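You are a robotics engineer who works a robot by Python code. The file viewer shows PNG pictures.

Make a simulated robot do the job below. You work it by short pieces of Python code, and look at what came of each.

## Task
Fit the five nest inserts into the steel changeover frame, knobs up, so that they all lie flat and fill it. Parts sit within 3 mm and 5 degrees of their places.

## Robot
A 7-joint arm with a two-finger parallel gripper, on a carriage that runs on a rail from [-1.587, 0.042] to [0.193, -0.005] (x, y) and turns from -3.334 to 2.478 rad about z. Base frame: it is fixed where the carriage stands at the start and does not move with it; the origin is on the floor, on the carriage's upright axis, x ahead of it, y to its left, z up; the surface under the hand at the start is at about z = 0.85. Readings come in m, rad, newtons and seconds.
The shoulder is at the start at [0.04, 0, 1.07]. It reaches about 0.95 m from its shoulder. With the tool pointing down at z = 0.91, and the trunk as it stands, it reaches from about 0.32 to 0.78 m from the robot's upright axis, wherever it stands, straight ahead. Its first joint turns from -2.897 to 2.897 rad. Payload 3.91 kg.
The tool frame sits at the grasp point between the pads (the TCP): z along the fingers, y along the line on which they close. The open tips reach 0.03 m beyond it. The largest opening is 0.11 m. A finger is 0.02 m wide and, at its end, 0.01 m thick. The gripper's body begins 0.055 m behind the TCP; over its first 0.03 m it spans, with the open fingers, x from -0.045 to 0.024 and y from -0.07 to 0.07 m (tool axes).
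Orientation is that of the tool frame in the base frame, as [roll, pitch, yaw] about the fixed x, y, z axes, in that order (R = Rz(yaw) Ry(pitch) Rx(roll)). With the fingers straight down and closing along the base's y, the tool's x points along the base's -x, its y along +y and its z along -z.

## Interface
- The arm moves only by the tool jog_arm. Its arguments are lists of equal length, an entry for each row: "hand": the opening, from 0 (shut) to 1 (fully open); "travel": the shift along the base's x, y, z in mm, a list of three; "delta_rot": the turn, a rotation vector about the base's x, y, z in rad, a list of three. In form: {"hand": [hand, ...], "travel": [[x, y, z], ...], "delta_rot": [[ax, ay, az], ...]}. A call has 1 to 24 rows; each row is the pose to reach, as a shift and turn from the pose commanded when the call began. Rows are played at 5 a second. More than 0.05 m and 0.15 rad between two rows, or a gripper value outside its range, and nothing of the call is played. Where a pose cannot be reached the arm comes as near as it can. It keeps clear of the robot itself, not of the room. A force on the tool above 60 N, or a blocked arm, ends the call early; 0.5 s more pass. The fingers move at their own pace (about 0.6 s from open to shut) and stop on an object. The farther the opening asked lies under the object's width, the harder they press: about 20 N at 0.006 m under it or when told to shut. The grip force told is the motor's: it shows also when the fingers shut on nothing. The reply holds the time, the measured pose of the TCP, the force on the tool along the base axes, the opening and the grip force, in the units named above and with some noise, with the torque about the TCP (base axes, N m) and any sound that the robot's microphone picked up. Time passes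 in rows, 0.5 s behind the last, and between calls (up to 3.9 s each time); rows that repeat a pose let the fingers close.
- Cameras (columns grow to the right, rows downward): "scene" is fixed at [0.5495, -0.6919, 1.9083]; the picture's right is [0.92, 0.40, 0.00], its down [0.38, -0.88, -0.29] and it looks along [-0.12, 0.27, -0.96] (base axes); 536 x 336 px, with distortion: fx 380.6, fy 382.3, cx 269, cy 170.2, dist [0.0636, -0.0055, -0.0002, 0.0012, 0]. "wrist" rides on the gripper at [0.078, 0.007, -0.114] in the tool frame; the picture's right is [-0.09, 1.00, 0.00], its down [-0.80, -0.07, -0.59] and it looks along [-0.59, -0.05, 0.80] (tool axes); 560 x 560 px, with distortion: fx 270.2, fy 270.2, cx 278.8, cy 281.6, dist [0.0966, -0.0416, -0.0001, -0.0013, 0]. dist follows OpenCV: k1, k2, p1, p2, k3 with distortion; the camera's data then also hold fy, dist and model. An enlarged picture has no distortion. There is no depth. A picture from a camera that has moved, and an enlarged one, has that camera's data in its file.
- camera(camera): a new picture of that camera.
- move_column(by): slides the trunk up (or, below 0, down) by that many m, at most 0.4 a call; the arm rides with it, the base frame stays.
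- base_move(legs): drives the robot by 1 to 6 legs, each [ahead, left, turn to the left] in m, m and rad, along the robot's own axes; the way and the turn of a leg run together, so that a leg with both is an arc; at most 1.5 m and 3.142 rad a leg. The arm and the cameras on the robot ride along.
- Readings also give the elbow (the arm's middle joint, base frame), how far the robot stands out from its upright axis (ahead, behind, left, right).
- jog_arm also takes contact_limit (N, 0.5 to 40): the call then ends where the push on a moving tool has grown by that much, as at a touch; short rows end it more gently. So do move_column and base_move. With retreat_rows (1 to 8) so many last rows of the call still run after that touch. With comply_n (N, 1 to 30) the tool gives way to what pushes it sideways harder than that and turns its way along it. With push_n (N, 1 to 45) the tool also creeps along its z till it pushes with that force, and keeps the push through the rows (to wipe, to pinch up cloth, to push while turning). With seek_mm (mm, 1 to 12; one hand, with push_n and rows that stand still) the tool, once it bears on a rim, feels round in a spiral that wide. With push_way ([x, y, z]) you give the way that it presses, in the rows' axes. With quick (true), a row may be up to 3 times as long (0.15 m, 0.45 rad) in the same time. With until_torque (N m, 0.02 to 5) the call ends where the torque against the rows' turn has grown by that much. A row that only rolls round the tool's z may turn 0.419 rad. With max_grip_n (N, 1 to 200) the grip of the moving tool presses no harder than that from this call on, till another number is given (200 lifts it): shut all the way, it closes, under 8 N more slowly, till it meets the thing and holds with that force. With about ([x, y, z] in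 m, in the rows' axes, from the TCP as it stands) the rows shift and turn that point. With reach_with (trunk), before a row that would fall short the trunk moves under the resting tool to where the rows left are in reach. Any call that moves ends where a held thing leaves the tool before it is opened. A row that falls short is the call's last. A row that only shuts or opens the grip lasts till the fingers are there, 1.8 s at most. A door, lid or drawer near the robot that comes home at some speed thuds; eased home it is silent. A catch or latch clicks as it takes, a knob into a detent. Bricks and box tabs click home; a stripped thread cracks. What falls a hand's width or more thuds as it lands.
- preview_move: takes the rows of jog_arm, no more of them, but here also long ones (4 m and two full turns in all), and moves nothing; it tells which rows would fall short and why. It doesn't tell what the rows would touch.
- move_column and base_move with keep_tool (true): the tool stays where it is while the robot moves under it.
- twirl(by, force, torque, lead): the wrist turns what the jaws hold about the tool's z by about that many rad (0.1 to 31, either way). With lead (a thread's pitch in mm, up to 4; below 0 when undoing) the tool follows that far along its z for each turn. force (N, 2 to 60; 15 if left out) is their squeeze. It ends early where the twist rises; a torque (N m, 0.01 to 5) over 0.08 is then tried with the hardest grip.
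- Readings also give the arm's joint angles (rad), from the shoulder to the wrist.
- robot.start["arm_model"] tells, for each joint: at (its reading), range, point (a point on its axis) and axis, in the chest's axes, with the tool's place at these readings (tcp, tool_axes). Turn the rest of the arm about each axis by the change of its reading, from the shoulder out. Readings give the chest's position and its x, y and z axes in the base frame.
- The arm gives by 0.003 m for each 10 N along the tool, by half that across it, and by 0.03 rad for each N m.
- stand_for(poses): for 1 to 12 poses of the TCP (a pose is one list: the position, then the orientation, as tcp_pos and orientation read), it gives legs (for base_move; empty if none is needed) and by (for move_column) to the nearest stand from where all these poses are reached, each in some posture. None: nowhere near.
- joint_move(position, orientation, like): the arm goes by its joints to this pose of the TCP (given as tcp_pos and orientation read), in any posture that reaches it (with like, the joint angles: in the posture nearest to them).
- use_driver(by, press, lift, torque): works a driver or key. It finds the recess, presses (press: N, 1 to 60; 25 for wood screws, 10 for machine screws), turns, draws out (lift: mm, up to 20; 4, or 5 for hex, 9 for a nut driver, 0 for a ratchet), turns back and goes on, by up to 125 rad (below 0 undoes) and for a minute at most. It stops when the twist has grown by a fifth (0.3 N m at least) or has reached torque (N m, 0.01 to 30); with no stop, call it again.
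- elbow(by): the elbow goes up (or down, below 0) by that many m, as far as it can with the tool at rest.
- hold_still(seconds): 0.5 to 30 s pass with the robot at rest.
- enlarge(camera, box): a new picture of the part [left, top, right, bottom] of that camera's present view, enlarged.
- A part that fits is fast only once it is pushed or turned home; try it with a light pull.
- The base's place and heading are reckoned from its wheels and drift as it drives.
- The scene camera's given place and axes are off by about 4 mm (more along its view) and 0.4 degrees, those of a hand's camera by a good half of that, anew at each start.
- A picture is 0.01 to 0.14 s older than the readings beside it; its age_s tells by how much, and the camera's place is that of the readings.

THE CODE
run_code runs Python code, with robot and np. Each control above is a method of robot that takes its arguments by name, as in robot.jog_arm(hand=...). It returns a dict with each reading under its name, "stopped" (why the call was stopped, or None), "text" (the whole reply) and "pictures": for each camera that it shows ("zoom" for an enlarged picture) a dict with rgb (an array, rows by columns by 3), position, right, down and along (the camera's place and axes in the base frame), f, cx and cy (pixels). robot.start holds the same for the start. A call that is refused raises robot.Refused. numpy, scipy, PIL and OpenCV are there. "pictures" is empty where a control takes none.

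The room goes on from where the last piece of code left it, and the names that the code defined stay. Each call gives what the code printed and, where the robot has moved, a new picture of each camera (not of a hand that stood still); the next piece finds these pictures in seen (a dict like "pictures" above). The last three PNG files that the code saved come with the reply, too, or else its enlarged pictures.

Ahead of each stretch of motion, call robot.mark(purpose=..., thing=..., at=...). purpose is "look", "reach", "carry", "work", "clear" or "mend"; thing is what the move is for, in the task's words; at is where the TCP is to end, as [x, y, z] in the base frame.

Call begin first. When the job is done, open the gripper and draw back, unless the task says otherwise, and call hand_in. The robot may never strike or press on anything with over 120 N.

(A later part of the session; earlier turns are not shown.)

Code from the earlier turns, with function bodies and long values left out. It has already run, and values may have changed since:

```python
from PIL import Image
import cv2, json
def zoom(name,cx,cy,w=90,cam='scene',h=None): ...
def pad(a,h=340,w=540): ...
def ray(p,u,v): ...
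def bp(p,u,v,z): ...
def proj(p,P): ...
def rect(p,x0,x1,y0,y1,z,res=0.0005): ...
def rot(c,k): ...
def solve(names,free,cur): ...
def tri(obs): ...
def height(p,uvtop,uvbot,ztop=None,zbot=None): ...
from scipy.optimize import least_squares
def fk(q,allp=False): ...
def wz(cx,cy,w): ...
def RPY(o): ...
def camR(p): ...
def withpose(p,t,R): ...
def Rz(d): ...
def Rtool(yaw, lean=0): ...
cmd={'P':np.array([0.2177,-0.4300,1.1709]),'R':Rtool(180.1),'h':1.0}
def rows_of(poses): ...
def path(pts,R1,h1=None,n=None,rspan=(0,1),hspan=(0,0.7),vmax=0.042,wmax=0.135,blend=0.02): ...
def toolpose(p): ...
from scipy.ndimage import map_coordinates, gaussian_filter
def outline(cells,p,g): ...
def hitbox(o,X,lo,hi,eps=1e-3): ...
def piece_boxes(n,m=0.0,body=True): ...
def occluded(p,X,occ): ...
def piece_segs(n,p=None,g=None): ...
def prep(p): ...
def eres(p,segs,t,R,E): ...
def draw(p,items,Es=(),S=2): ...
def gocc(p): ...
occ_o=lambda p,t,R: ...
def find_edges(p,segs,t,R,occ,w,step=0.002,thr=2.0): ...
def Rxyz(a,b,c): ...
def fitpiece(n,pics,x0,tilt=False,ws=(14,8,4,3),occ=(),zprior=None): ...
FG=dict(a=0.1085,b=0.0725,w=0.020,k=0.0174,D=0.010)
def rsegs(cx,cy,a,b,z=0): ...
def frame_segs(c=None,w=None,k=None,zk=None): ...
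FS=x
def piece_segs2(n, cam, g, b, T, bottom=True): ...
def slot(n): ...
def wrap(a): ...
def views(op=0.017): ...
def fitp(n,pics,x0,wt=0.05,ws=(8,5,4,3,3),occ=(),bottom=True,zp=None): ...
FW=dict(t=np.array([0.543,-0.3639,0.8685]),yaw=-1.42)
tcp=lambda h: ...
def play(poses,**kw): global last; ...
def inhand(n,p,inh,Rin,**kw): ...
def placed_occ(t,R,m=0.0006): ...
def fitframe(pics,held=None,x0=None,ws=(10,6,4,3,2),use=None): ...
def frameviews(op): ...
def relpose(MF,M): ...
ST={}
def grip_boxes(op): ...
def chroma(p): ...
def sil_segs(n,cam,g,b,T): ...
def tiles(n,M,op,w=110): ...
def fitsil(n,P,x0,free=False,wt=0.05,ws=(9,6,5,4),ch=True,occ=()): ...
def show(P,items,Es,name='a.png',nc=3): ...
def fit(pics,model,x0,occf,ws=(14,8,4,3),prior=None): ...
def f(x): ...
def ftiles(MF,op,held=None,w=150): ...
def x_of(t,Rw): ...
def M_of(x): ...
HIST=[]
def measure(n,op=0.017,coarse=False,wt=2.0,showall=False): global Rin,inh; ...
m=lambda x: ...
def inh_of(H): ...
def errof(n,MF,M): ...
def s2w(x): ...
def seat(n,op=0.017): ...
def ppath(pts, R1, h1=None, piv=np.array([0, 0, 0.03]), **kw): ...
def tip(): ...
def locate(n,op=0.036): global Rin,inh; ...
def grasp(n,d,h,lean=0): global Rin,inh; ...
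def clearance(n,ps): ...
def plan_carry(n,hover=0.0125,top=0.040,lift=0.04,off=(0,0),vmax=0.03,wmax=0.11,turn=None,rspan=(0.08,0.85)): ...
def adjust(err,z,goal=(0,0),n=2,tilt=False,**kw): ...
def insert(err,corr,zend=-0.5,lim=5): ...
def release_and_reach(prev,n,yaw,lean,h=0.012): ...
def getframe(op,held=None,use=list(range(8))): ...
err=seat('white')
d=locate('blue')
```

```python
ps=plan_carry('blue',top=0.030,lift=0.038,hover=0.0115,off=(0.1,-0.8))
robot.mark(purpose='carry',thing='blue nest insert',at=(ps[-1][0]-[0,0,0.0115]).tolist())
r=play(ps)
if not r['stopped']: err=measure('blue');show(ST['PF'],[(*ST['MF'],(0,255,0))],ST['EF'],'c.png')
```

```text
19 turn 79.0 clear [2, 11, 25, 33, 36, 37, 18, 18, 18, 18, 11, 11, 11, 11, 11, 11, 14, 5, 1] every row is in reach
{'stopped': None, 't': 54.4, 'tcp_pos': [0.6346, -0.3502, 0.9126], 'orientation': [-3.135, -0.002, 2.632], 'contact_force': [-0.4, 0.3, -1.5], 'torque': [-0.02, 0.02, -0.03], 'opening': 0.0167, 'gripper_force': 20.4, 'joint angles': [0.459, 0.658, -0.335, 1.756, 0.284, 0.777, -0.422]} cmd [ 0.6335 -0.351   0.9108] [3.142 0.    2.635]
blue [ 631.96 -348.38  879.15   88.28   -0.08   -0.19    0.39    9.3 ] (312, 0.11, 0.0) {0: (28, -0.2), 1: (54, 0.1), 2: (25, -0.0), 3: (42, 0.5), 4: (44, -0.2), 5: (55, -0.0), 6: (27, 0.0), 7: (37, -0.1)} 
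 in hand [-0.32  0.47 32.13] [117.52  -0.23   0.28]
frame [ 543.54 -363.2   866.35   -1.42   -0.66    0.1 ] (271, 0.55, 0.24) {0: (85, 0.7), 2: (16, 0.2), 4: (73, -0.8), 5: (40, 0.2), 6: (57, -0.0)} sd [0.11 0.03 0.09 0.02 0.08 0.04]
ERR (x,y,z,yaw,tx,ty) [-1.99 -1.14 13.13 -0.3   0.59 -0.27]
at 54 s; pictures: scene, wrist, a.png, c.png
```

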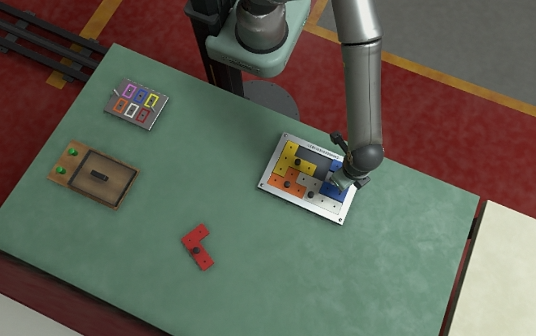

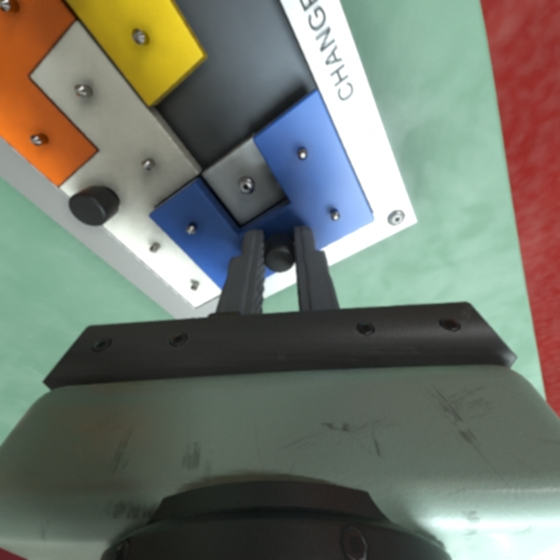

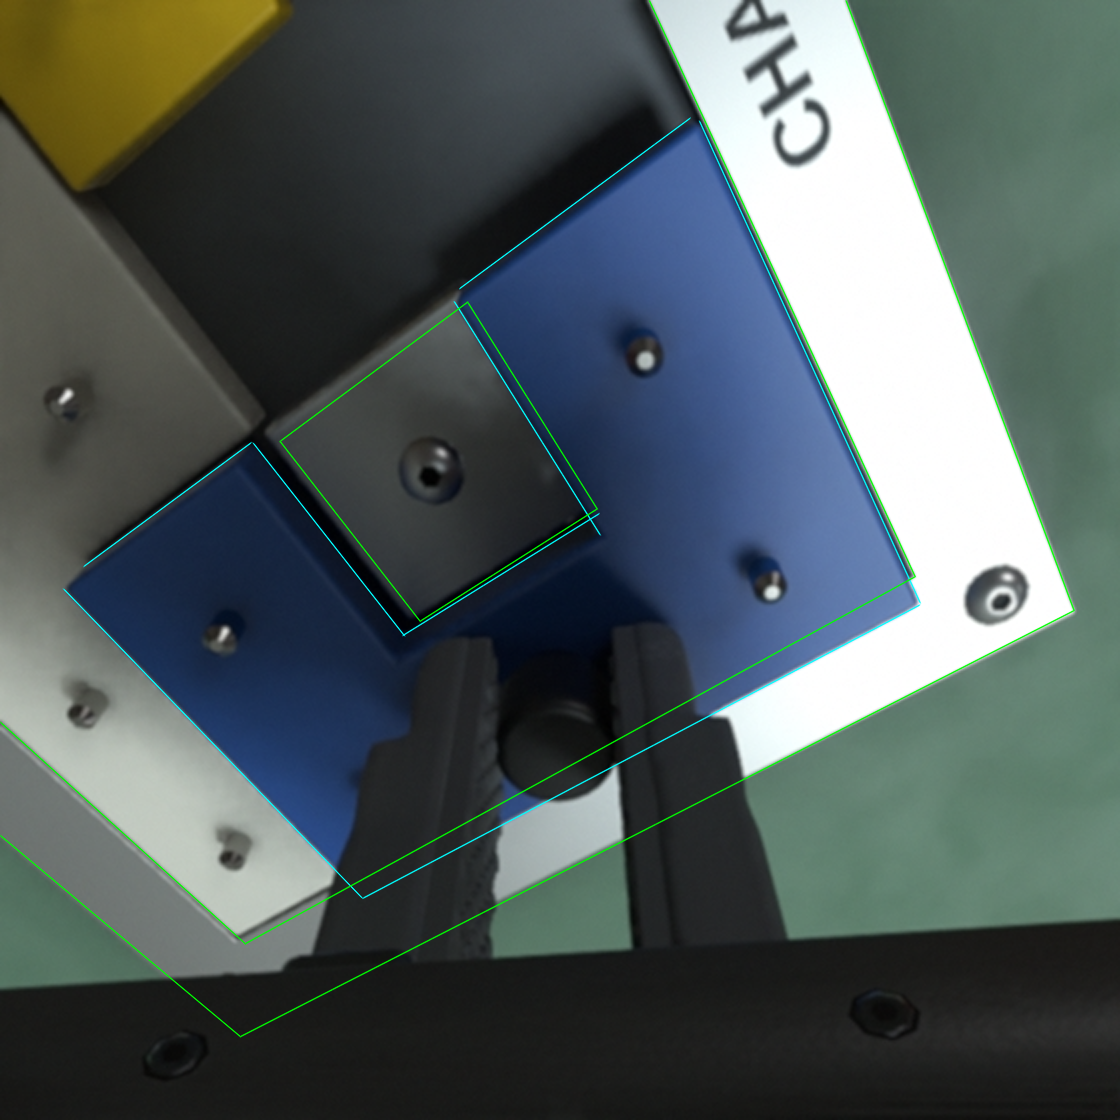

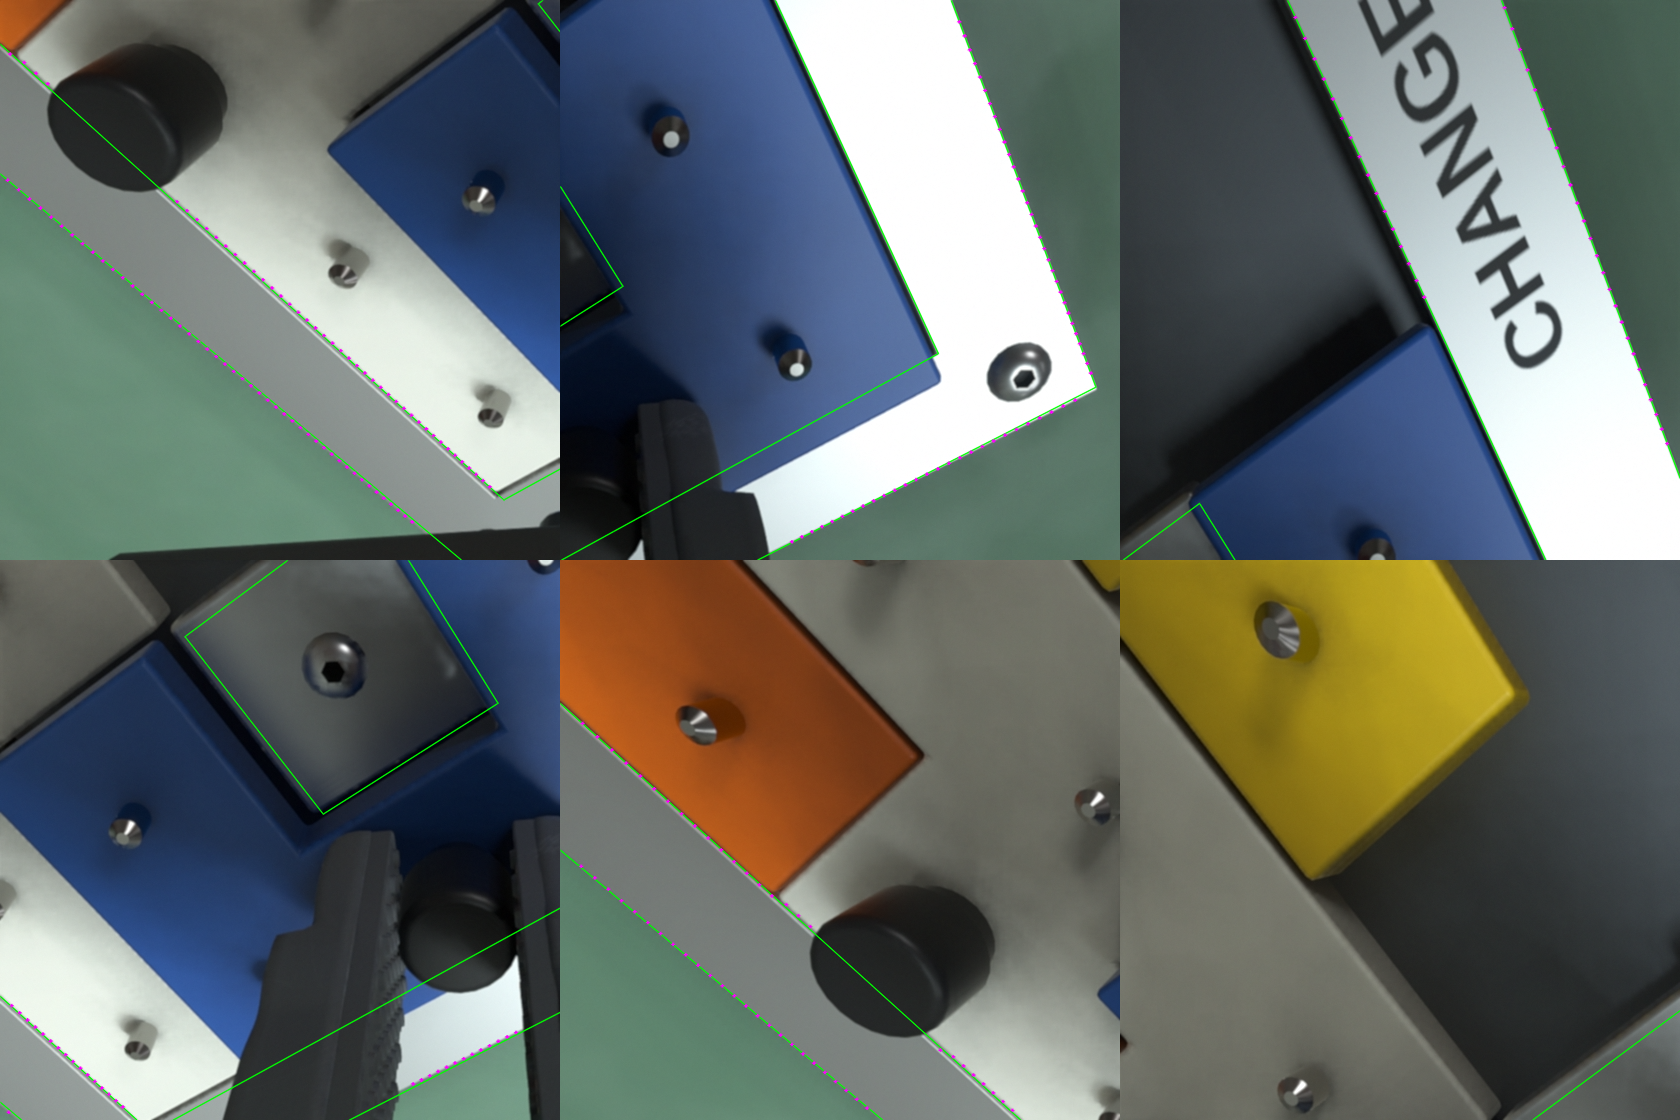

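```python
def circ(cx,cy,r,z,n=6):
    return np.array([[cx+r*np.cos(a),cy+r*np.sin(a),z] for a in np.linspace(0,2*np.pi,n,endpoint=False)])
def to_frame(H,p): return withpose(p,H['MF'][2].T@(p['position']-H['MF'][1]),H['MF'][2].T@camR(p))
# screw heads seen from above, in frame coordinates, for earlier good views and this one
rows=[]
for H in (HIST[0],HIST[2],HIST[3],HIST[4]):
    row=[]
    for c in ((0.054,0.018),(0.1184,0.0824),(0.1184,-0.0824),(-0.1184,0.0824),(-0.1184,-0.0824)):
        im=np.zeros((280,280,3),np.uint8)
        for p in H['PF']:
            q=to_frame(H,p);uv=proj(q,[c[0],c[1],0.002])
            if uv.min()>25 and uv.max()<535:
                im=np.ascontiguousarray(rect(q,c[0]-.007,c[0]+.007,c[1]-.007,c[1]+.007,0.0025,0.00005)[:280,:280]);cv2.drawMarker(im,(140,140),(255,0,0),cv2.MARKER_CROSS,280,1);break
        row.append(im)
    rows.append(np.hstack(row))
Image.fromarray(np.vstack(rows)).save('b.png')
M=ST['M'];held=(M[1],M[2],piece_boxes('blue',0.0002))
PF=ST['PF']+[wz(245,182,94),wz(205,285,94),wz(385,205,94)]
for p in PF:p['op']=0.017
FG.update(k=0.0176,zk=-0.0007)
for use in ([2,4,5,6],[2,4,5,6,8,11],[1,2,4,5,6,8,11]):
    xf,EF,q,MF=fitframe(PF,held,x0=np.r_[542.3,-363.5,868.2,-1.35,-0.1,-0.2],ws=(12,10,8,6,5,4),use=use);print(xf.round(2),q,fit.by,fit.sd.round(2),errof('blue',MF,M)[1].round(2))
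show(PF[2:3]+PF[-3:],[(frame_segs(),MF[1],MF[2],(0,255,0))],EF[2:3]+EF[-3:],'c.png')
```

```text
[ 542.84 -363.23  866.52   -1.51   -0.49   -0.24] (291, 0.1, 0.05) {0: (78, -0.1), 1: (78, -0.0), 2: (58, 0.2), 3: (77, 0.1)} [0.09 0.02 0.07 0.02 0.05 0.04] [-1.25 -0.92 12.38 -0.22  0.41  0.07]
[ 542.44 -363.31  866.93   -1.54   -0.2    -0.18] (347, 0.47, 0.03) {0: (78, -0.6), 1: (78, 0.0), 2: (57, 0.2), 3: (77, 0.3), 4: (31, -1.1), 5: (26, 0.5)} [0.03 0.02 0.06 0.02 0.03 0.04] [-0.87 -0.72 11.99 -0.19  0.12 -0.  ]
[ 541.8  -363.29  867.24   -1.61    0.05   -0.26] (346, 0.44, 0.15) {0: (3, -0.1), 1: (77, -0.9), 2: (81, 0.1), 3: (56, -0.3), 4: (77, 0.8), 5: (26, 0.0), 6: (26, -0.6)} [0.03 0.02 0.06 0.02 0.03 0.04] [-0.25 -0.55 11.5  -0.11 -0.13  0.06]
at 54 s; pictures: b.png, c.png
```

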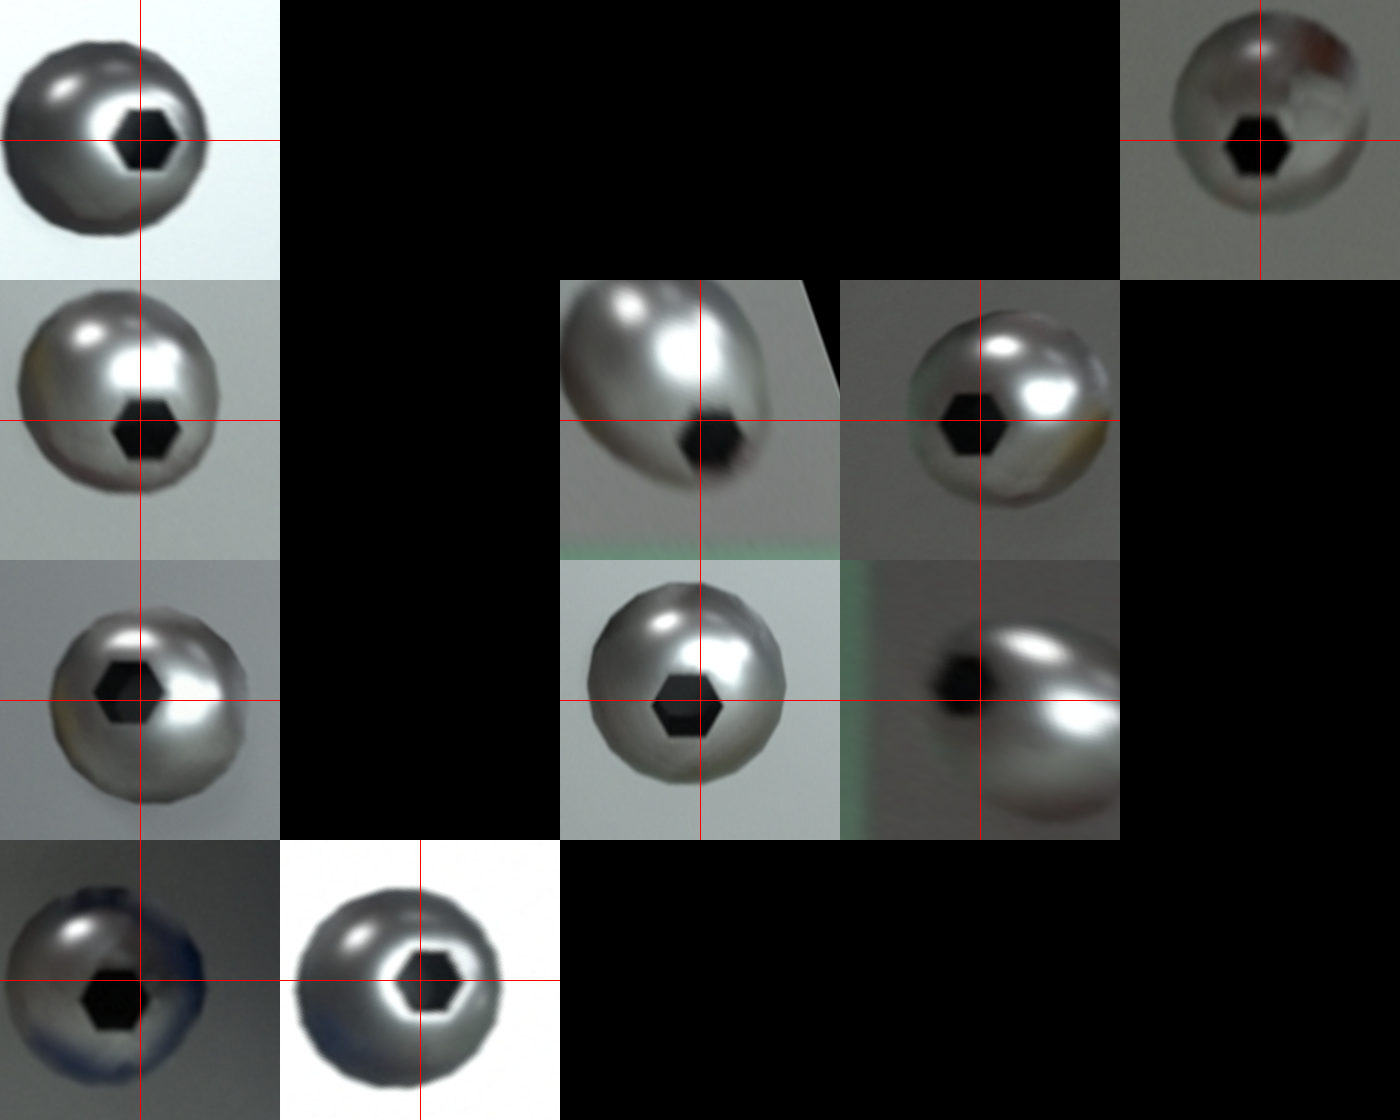

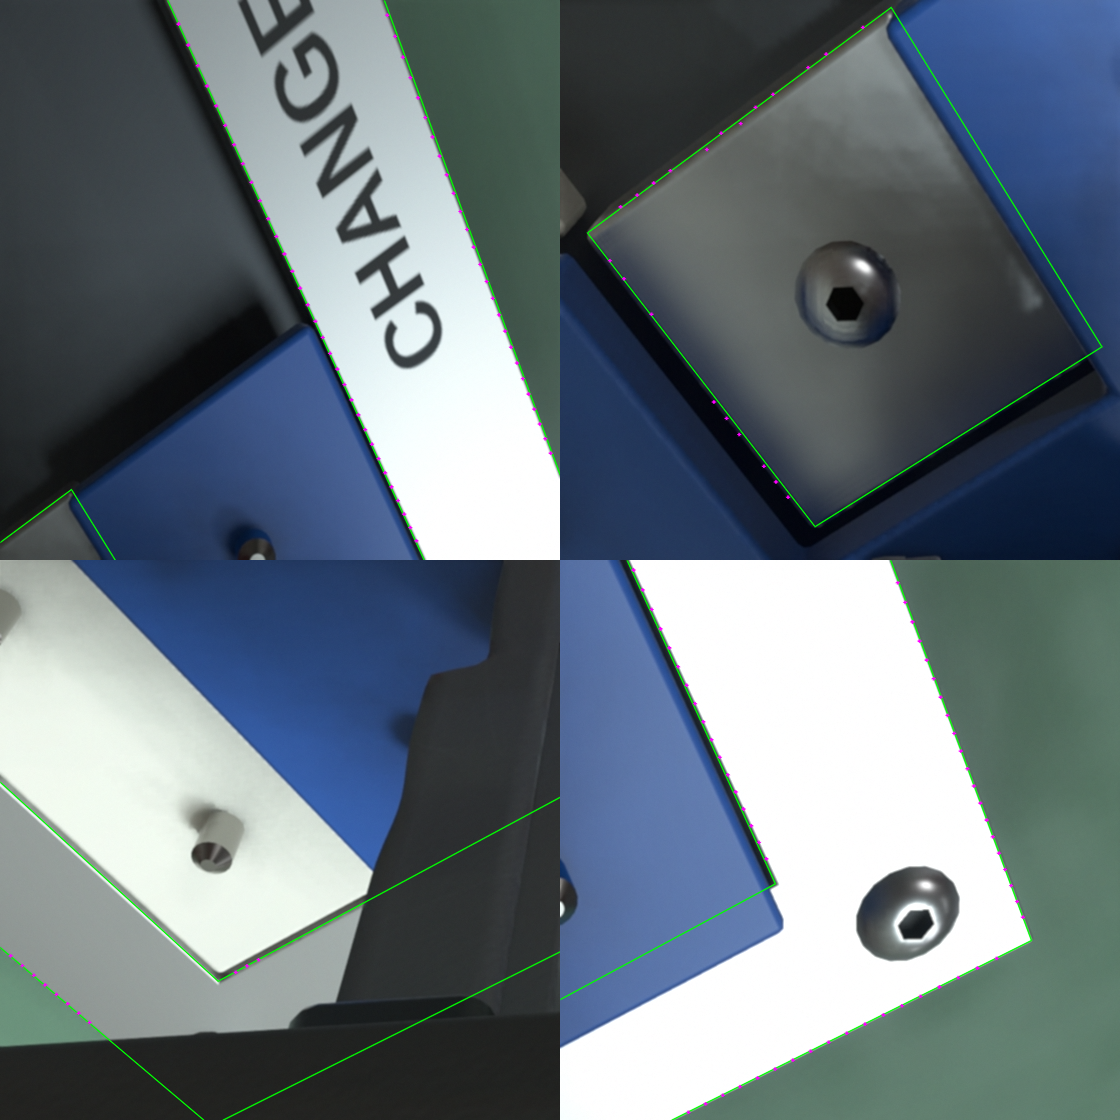

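```python
HEX=np.array([[0.054,0.018,0.003],[0.11835,0.08235,0.003],[0.11835,-0.08235,0.003],[-0.11835,0.08235,0.003],[-0.11835,-0.08235,0.003]])
def find_hex(MF,op,held):
    raw=robot.camera(camera='wrist')['pictures']['wrist'];raw['op']=op;out=[]
    for c in HEX:
        X=MF[1]+MF[2]@c;d=(X-raw['position'])@camR(raw)
        if d[2]<=0 or np.hypot(*d[:2])>1.4*d[2]:continue
        uv=proj(raw,X)
        if uv.min()<8 or uv.max()>552 or occluded(raw,X[None],gocc(raw)+([held] if held else []))[0]:continue
        p=wz(uv[0],uv[1],94);q=to_frame({'MF':MF},p)
        u=proj(q,c)
        if u.min()<15 or u.max()>545: continue
        g=cv2.GaussianBlur(rect(q,c[0]-.004,c[0]+.004,c[1]-.004,c[1]+.004,c[2],0.00005).mean(2),(0,0),1.5)
        sm=cv2.blur(g,(40,40));sub=sm[45:115,45:115];k=np.array(np.unravel_index(sub.argmin(),sub.shape))+45
        cen=k[::-1].astype(float)
        for it in range(3):
            off=[]
            for a in np.radians(np.arange(30,360,60)):
                nv=np.array([np.cos(a),np.sin(a)]);tv=np.array([-nv[1],nv[0]]);s=np.arange(20,42,.5)
                Q=cen+s[:,None,None]*nv+np.arange(-8,9,2)[None,:,None]*tv
                pr=map_coordinates(g,[Q[...,1],Q[...,0]],order=1,mode='nearest').mean(1);off.append(s[np.gradient(pr).argmax()]*nv)
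            cen=cen+np.sum(off,0)/3
        rad=np.linalg.norm(off,axis=1)
        if rad.std()>2.5: print('hex rejected',c,rad);continue
        out.append((p,c,proj(q,[c[0]-.004+cen[0]*5e-5,c[1]+.004-cen[1]*5e-5,c[2]])))
    return out
def fitframe2(pics,held,x0,HX,use,ws=(8,6,5,4),wh=12):
    S=frame_segs()[use];m=lambda x:(S,x[:3]/1000,Rxyz(x[4],x[5],x[3]))
    of=lambda p,t,R:gocc(p)+([held] if held else [])+placed_occ(t,R)
    def hr(x):
        _,t,R=m(x);return np.concatenate([proj(p,t+R@c)-uv for p,c,uv in HX]+[np.zeros(0)])
    x,Es,q=fit(pics,m,x0,of,ws,prior=lambda x:np.r_[hr(x)*wh,(x[4:6]-[0,-0.2])*8])
    print('frame',x.round(2),q,{use[k]:v for k,v in fit.by.items()},'hex',hr(x).round(1),'sd',fit.sd.round(2))
    return x,Es,(frame_segs(),*m(x)[1:])
HX=find_hex(MF,0.017,held)
for use in ([2,4,5,6],[4,5,6],[4,6]):
    xf,EF,MF=fitframe2(PF,held,xf,HX,use);print(errof('blue',MF,M)[1].round(2))
```

```text
frame [ 541.84 -363.45  867.41   -1.5     0.2    -0.24] (291, 0.76, 0.21) {2: (77, -0.9), 4: (81, 0.1), 5: (56, 0.4), 6: (77, 1.8)} hex [ 0.1 -0.1 -0.1 -0. ] sd [0.01 0.02 0.05 0.01 0.02 0.03]
[-0.26 -0.55 11.32 -0.23 -0.28  0.04]
frame [ 541.9  -363.55  867.13   -1.46    0.15   -0.4 ] (211, 0.58, 0.09) {4: (79, -0.0), 5: (55, 0.6), 6: (77, 1.1)} hex [-0.   0.1 -0.3 -0.1] sd [0.01 0.02 0.05 0.01 0.02 0.03]
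[-0.27 -0.52 11.35 -0.27 -0.24  0.21]
frame [ 541.91 -363.57  867.01   -1.44    0.12   -0.49] (156, 0.66, 0.09) {4: (79, -0.1), 6: (77, 1.0)} hex [-0.   0.1 -0.2 -0. ] sd [0.01 0.02 0.05 0.01 0.02 0.03]
[-0.27 -0.52 11.34 -0.28 -0.21  0.3 ]
at 54 s; pictures: 350_zoom.png, 351_zoom.png
```

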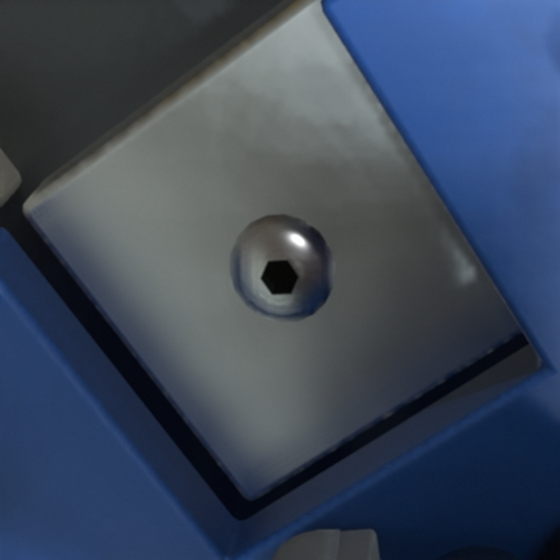

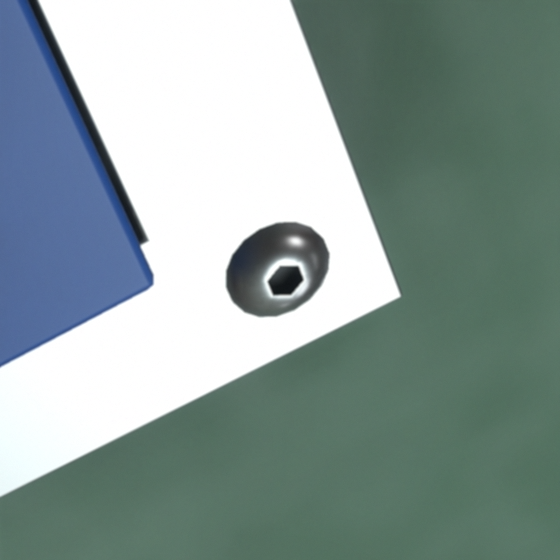

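```python
USE=[2,4,5,6,7]
def getframe(op,held=None):
    raw=robot.camera(camera='wrist')['pictures']['wrist'];raw['op']=op
    xf,EF,q,MF=fitframe([raw],held,x0=np.r_[542.2,-363.5,868,-1.38,0,-.2],ws=(5,4,3,2),use=USE)
    xf,EF,MF=fitframe2([raw],held,xf,[],USE,ws=(3,2))
    PF=ftiles(MF,op,held);HX=find_hex(MF,op,held)
    xf,EF,MF=fitframe2(PF,held,xf,HX,USE,ws=(10,8,6,5,4),wh=8)
    return xf,EF,MF,PF
def insert(err,corr,zend=-0.5,lim=5,dyaw=0):
    d=Rz(FW['yaw'])@np.r_[corr,0]/1000;P0=cmd['P'].copy();R0=Rz(dyaw)@cmd['R'];D=err[2]-zend
    ps=[(P0+d+[0,0,-z/1000],R0,0.0) for z in (0.5,2,4.5,7.5,D-1.5,D)]
    r=play(ps,contact_limit=lim)
    if r['stopped']:
        import re;k=int(re.search(r'row (\d+)',r['stopped']).group(1));cmd['P']=(ps[k-1][0]+(ps[k-2][0] if k>1 else P0))/2
    return r
err=errof('blue',MF,M)[1]
r=insert(err,[0.4,0.65],zend=-0.5,dyaw=0.25); err=seat('blue')
```

```text
{'stopped': None, 't': 55.9, 'tcp_pos': [0.6344, -0.349, 0.9012], 'orientation': [-3.136, -0.002, 2.639], 'contact_force': [-0.1, 0.3, -0.7], 'torque': [-0.01, 0.06, -0.04], 'opening': 0.0167, 'gripper_force': 19.8, 'joint angles': [0.464, 0.675, -0.326, 1.759, 0.29, 0.754, -0.431]} cmd [ 0.6339 -0.3504  0.8989] [3.142 0.    2.639]
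frame [ 543.11 -363.52  867.93   -1.42    0.06   -0.24] (157, 0.07, 0.01) {2: (14, 0.1), 4: (54, -0.0), 5: (36, -0.1), 6: (53, -0.0)} hex [] sd [0.27 0.1  0.18 0.08 0.11 0.1 ]
frame [ 542.92 -363.57  867.98   -1.42    0.16   -0.38] (177, 0.65, 0.08) {2: (14, -2.2), 4: (61, -0.0), 5: (40, 0.6), 6: (62, 1.1)} hex [-0.   0.1 -0.4 -0.2] sd [0.01 0.02 0.05 0.01 0.02 0.03]
ERR [ 0.34  0.23  0.83  0.17 -0.22  0.17]
at 56 s; pictures: scene, wrist, a.png
```

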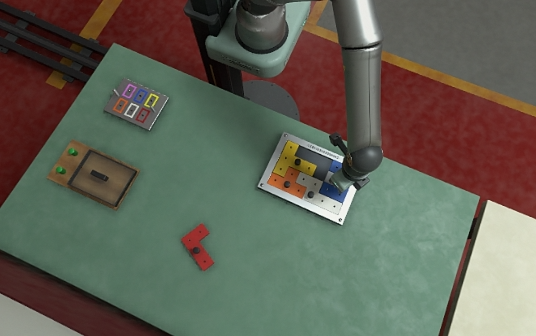

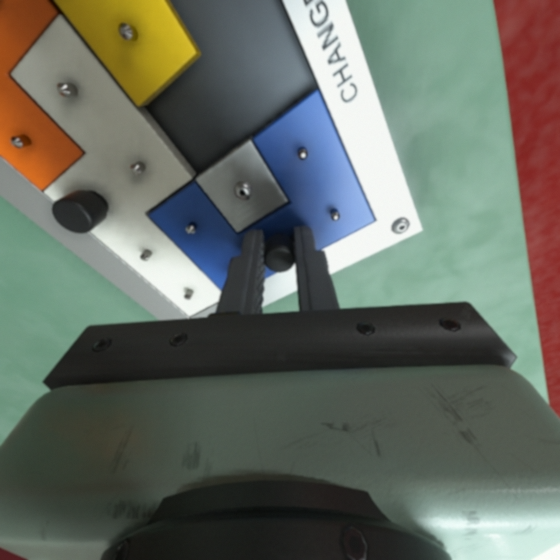

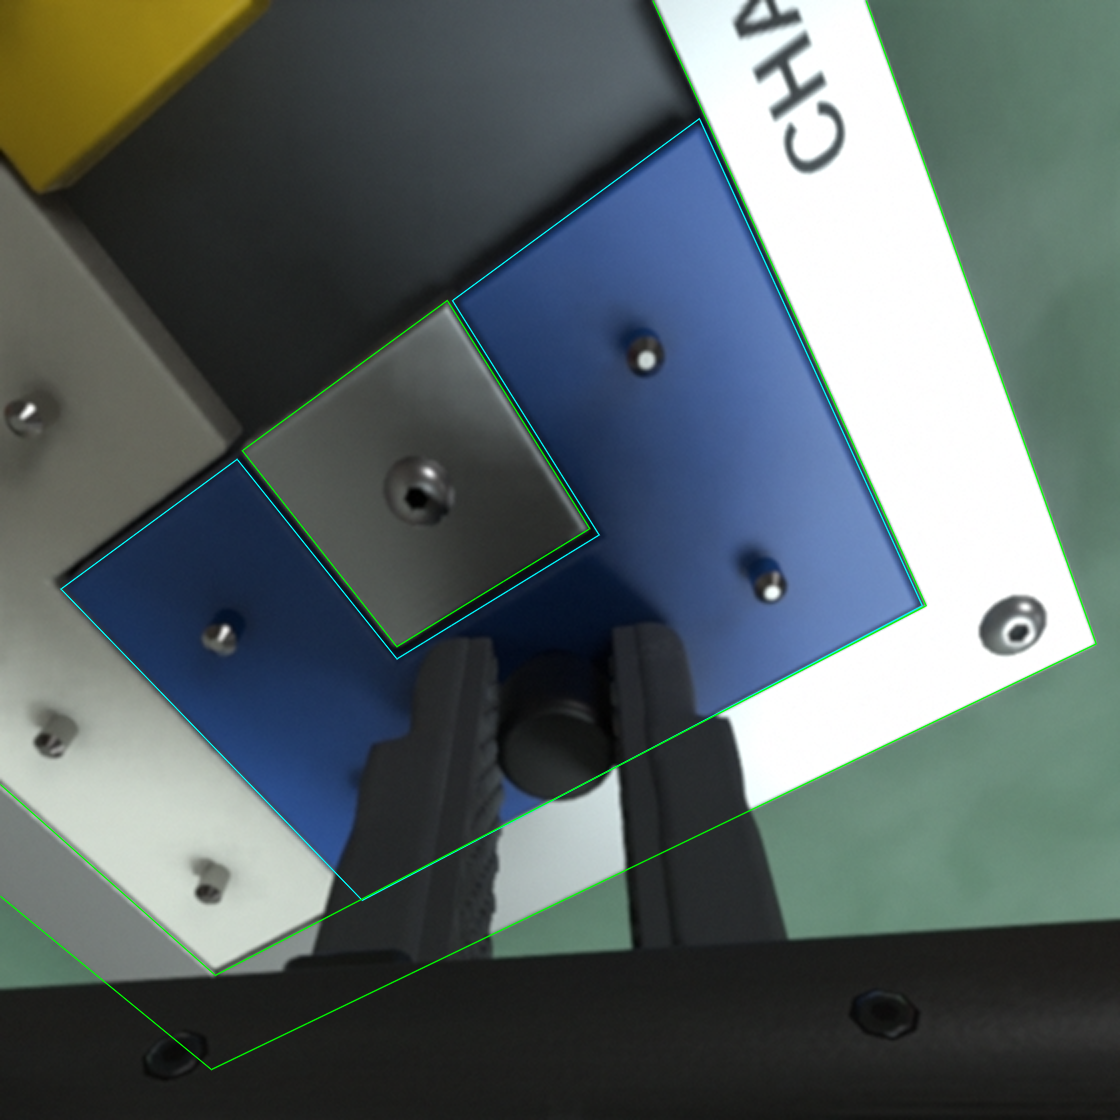

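```python
r=play([(cmd['P']+[0,0,-0.0009],cmd['R'],0.0)])
r=release_and_reach('blue','red',172,0)
d=locate('red')
```

```text
{'stopped': None, 't': 56.6, 'tcp_pos': [0.6333, -0.3487, 0.8999], 'orientation': [-3.141, -0.002, 2.641], 'contact_force': [0.2, 0.8, 1.5], 'torque': [0.0, 0.06, 0.06], 'opening': 0.0167, 'gripper_force': 20.5, 'joint angles': [0.469, 0.677, -0.323, 1.758, 0.293, 0.754, -0.436]} cmd [ 0.6339 -0.3504  0.898 ] [3.142 0.    2.639]
{'stopped': None, 't': 57.1, 'tcp_pos': [0.6341, -0.3484, 0.9005], 'orientation': [3.141, -0.001, 2.641], 'contact_force': [0.2, 0.1, 1.4], 'torque': [0.04, -0.02, 0.02], 'opening': 0.0356, 'gripper_force': 0.0, 'joint angles': [0.469, 0.677, -0.323, 1.759, 0.293, 0.754, -0.438]} cmd [ 0.6339 -0.3504  0.898 ] [3.142 0.    2.639]
['mean force: [-0.11, 0.14, 1.81]']
16
{'stopped': None, 't': 60.8, 'tcp_pos': [0.3348, -0.6783, 0.8988], 'orientation': [3.14, 0.002, 3.003], 'contact_force': [0.7, 0.4, -0.2], 'torque': [0.01, 0.01, -0.04], 'opening': 0.0356, 'gripper_force': 0.0, 'joint angles': [1.299, 1.035, -0.262, 1.025, 0.253, 1.108, -1.405]} cmd [ 0.3342 -0.6791  0.8988] [-3.142  0.     3.002]
red [ 332.68 -676.16  856.75  -28.29   -0.01   -0.01] (165, 0.26, 0.08) knob base - tips [ -0.41   0.72 -11.7 ]
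at 61 s; pictures: scene, wrist, a.png
```

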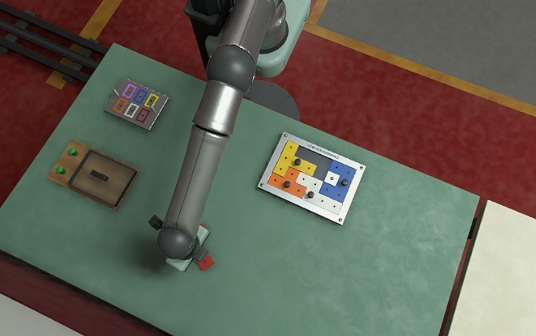

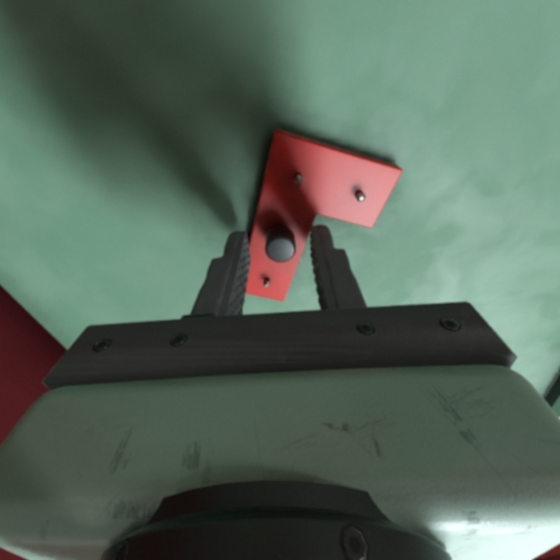

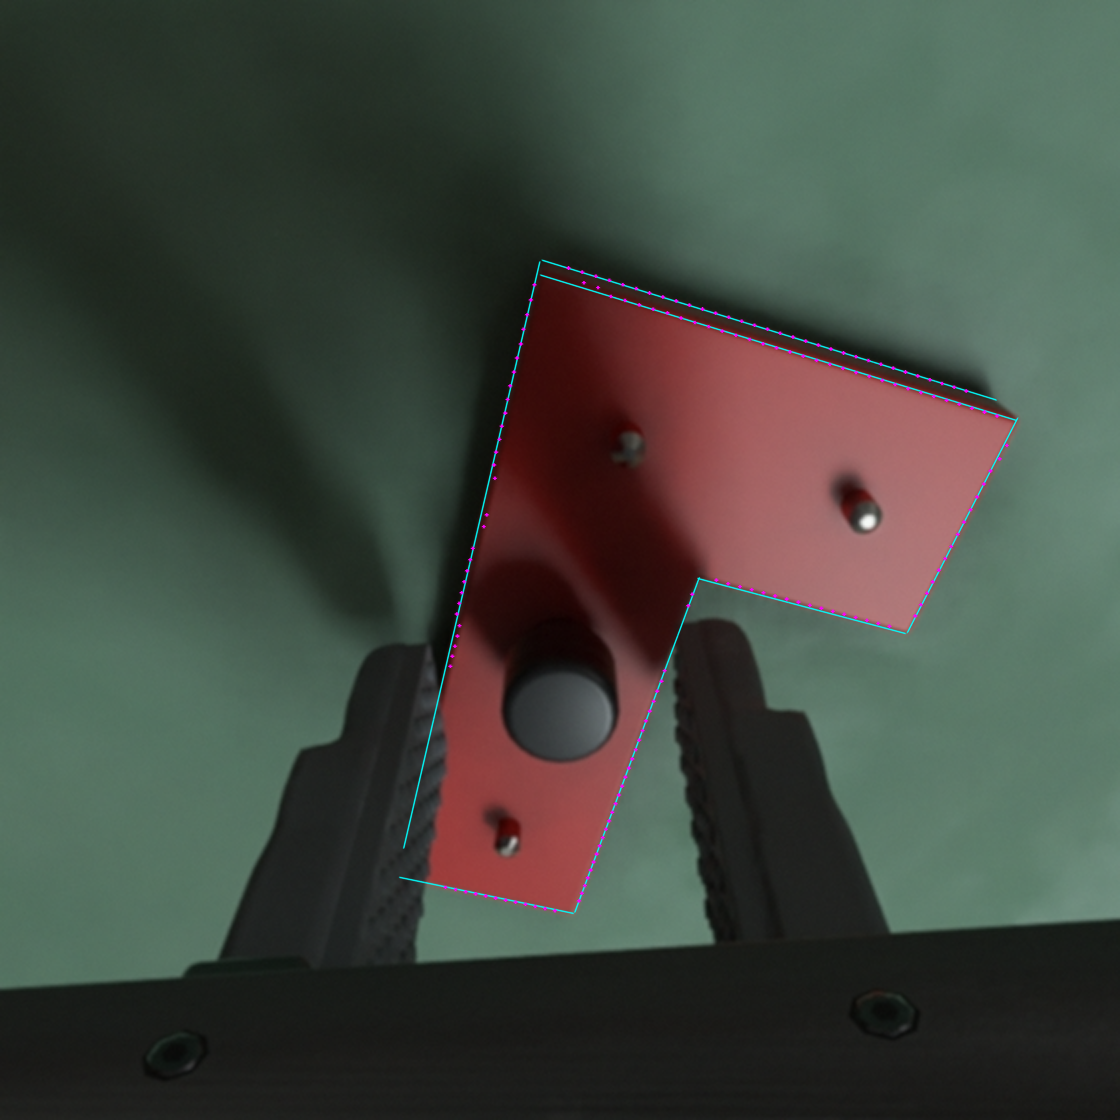

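```python
r=grasp('red',d,0.0035,0)
ps=plan_carry('red',top=0.043,lift=0.04,hover=0.0118,off=(-0.3,-0.4),vmax=0.036,wmax=0.145,rspan=(0.03,0.92))
zs=zoom('slot',308,168,92)
Image.fromarray(zs['rgb']).resize((1072,664),Image.BICUBIC).save('b.png')
```

```text
{'stopped': None, 't': 61.8, 'tcp_pos': [0.3344, -0.6759, 0.8916], 'orientation': [-3.141, 0.002, 3.003], 'contact_force': [0.2, 0.1, 0.4], 'torque': [-0.02, 0.03, -0.02], 'opening': 0.0356, 'gripper_force': 0.0, 'joint angles': [1.299, 1.038, -0.258, 1.042, 0.253, 1.087, -1.408]} cmd [ 0.3338 -0.6784  0.8906] [-3.142  0.     3.002]
{'stopped': None, 't': 62.5, 'tcp_pos': [0.3345, -0.6759, 0.8916], 'orientation': [-3.141, 0.002, 3.003], 'contact_force': [0.2, -0.1, 0.3], 'torque': [0.0, 0.0, 0.04], 'opening': 0.0166, 'gripper_force': 19.7, 'joint angles': [1.299, 1.038, -0.26, 1.042, 0.253, 1.087, -1.408]} cmd [ 0.3338 -0.6784  0.8906] [-3.142  0.     3.002]
['mean force: [-0.08, 0.32, 0.05]']
red [ 334.06 -675.82  859.37  -28.04   -0.13   -0.17    0.64    9.3 ] (161, 0.2, 0.08) {0: (33, -0.1), 1: (5, -0.4), 2: (17, -2.4), 3: (42, 0.1), 4: (22, 0.1), 5: (42, 0.0)} 
 in hand [ 0.13  0.33 33.03] tips above plate [0.13 0.06 3.03]
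23 turn -153.4 clear [6, 21, 37, 41, 41, 42, 43, 43, 44, 45, 26, 27, 7, 7, 8, 9, 9, 10, 11, 11, 23, 8, 2] every row is in reach
slot 5.79 times; it has an f, cx and cy of its own 2204.6 (332, 536, 3)
at 63 s; pictures: scene, wrist, a.png, b.png
```

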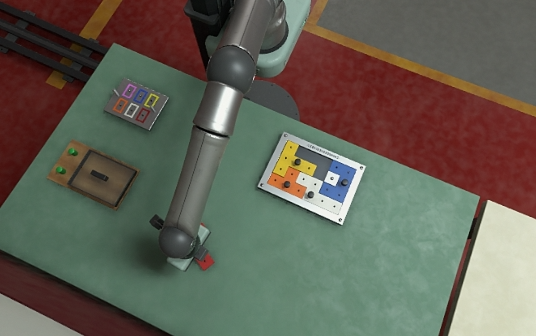

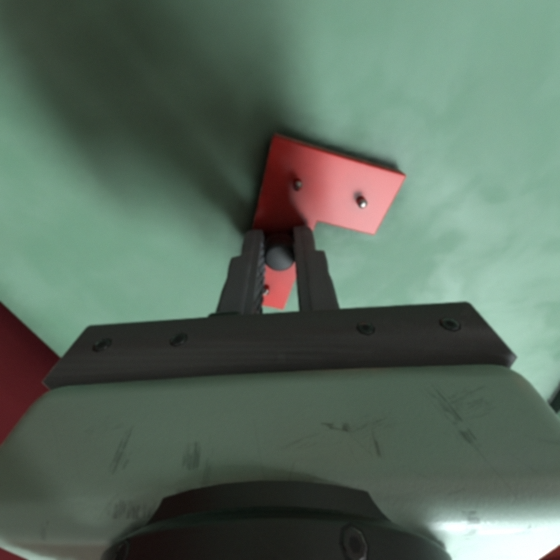

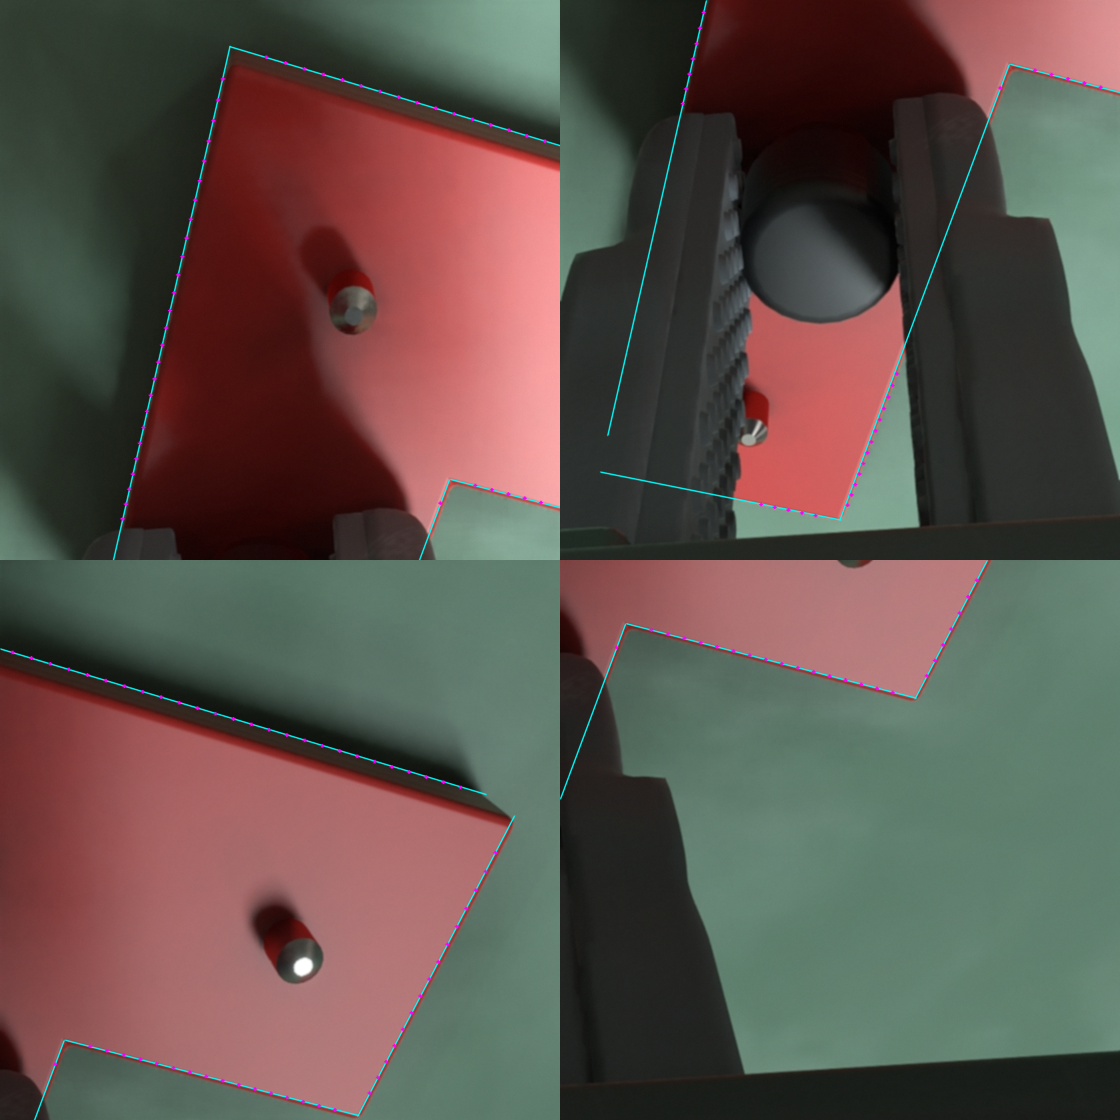

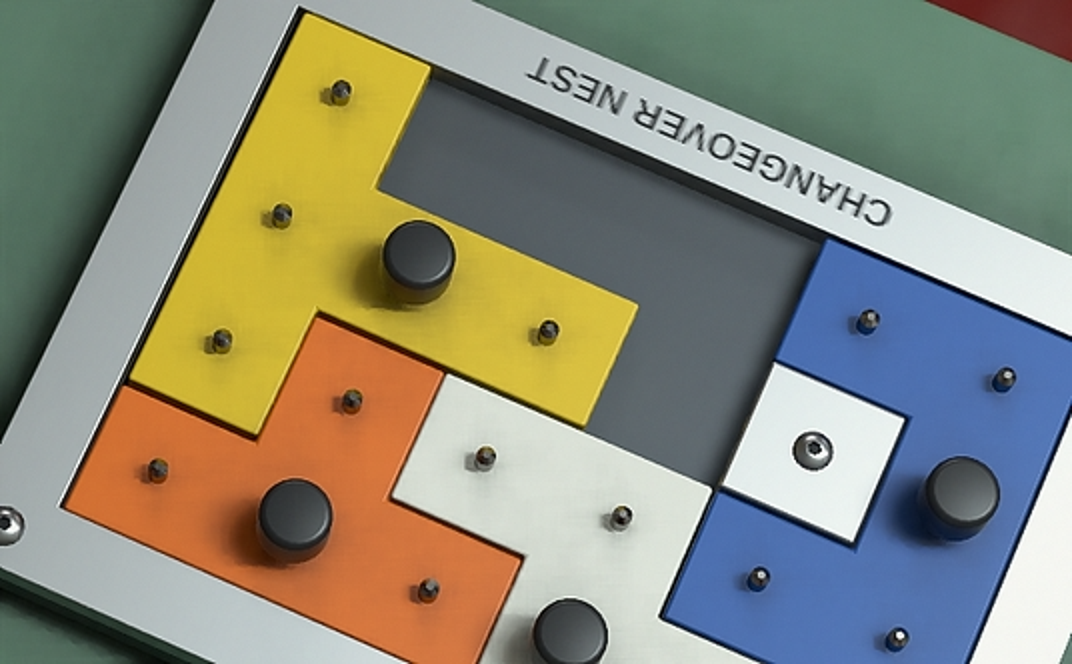

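```python
P=ST['P']
pins=[(P[0],(353,317),(-1,0)),(P[1],(749-560,440),(1,0)),(P[2],(303,966-560),(-1,1))]
def pinfit(pins,x0,wt=3):
    f=lambda x: np.concatenate([proj(p,x[:3]/1000+Rxyz(x[4],x[5],x[3])@[c[0]*.036,c[1]*.036,0.008])-uv for p,uv,c in pins]+[(x[4:6]-x0[4:6])*wt])
    s=least_squares(f,x0[:6]);return s.x,s.fun.round(1)
xp,res=pinfit(pins,ST['x']);print('pins',xp.round(2),res)
def redch(p):
    q=dict(p);F=gaussian_filter(p['rgb'].astype(float),(0.8,0.8,0)); D=F[...,0]-F[...,1]; q['_f']=np.stack([D,D,F.mean(2)*0.3],-1); return q
x,Es,q,M=fitsil('red',[redch(p) for p in P],xp,ch=False,wt=10,ws=(6,5,4,3));print(x.round(2),q,fit.by)
t,R=toolpose(ST['V']);inh,Rin=R.T@(M[1]-t),R.T@M[2];ST['x']=x;RED_INH=(inh.copy(),Rin.copy());print(inh)
ZS=[zs,zoom('s2',335,185,92),zoom('s3',295,150,92),zoom('s4',300,195,92)]
m=lambda x:(frame_segs()[4:8],x[:3]/1000,Rz(x[3]))
xs,Es,q=fit(ZS,m,FS[:4],lambda p,t,R:[],ws=(4,3,2));print(xs.round(2),q,fit.by);MS=m(xs)
q=to_frame({'MF':MS},zs);res=0.00015
im=np.ascontiguousarray(rect(q,-0.115,0.08,-0.045,0.08,0.0,res))
for i in range(7): u=int(round((-0.108+i*.036+0.115)/res));im[::4,min(u,im.shape[1]-1)]=(255,0,0)
for j in range(4): v=int(round((0.08-(0.072-j*.036))/res));im[v,::4]=(255,0,0)
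Image.fromarray(im).save('a.png')
```

```text
pins [ 334.57 -675.76  858.66  -27.95    0.01    0.02] [ 0.3 -0.4  0.2  0.4 -0.4  0.2  0.4  0.6]
[ 334.59 -675.6   858.56  -28.17   -0.01   -0.05    0.37    9.3 ] (162, 0.2, 0.01) {0: (33, 0.6), 1: (5, -1.4), 2: (17, 0.4), 3: (42, -0.2), 4: (23, 0.1), 5: (42, -0.2)}
[-0.0003658   0.00061806  0.03383926]
s2 5.79 times; it has an f, cx and cy of its own 2204.6 (332, 536, 3)
s3 5.79 times; it has an f, cx and cy of its own 2204.6 (332, 536, 3)
s4 5.79 times; it has an f, cx and cy of its own 2204.6 (332, 536, 3)
[ 540.81 -367.55  863.13   -1.15] (631, 0.18, 0.0) {0: (185, 0.2), 1: (83, -0.3), 2: (196, 0.2), 3: (167, -0.1)}
at 63 s; pictures: a.png
```

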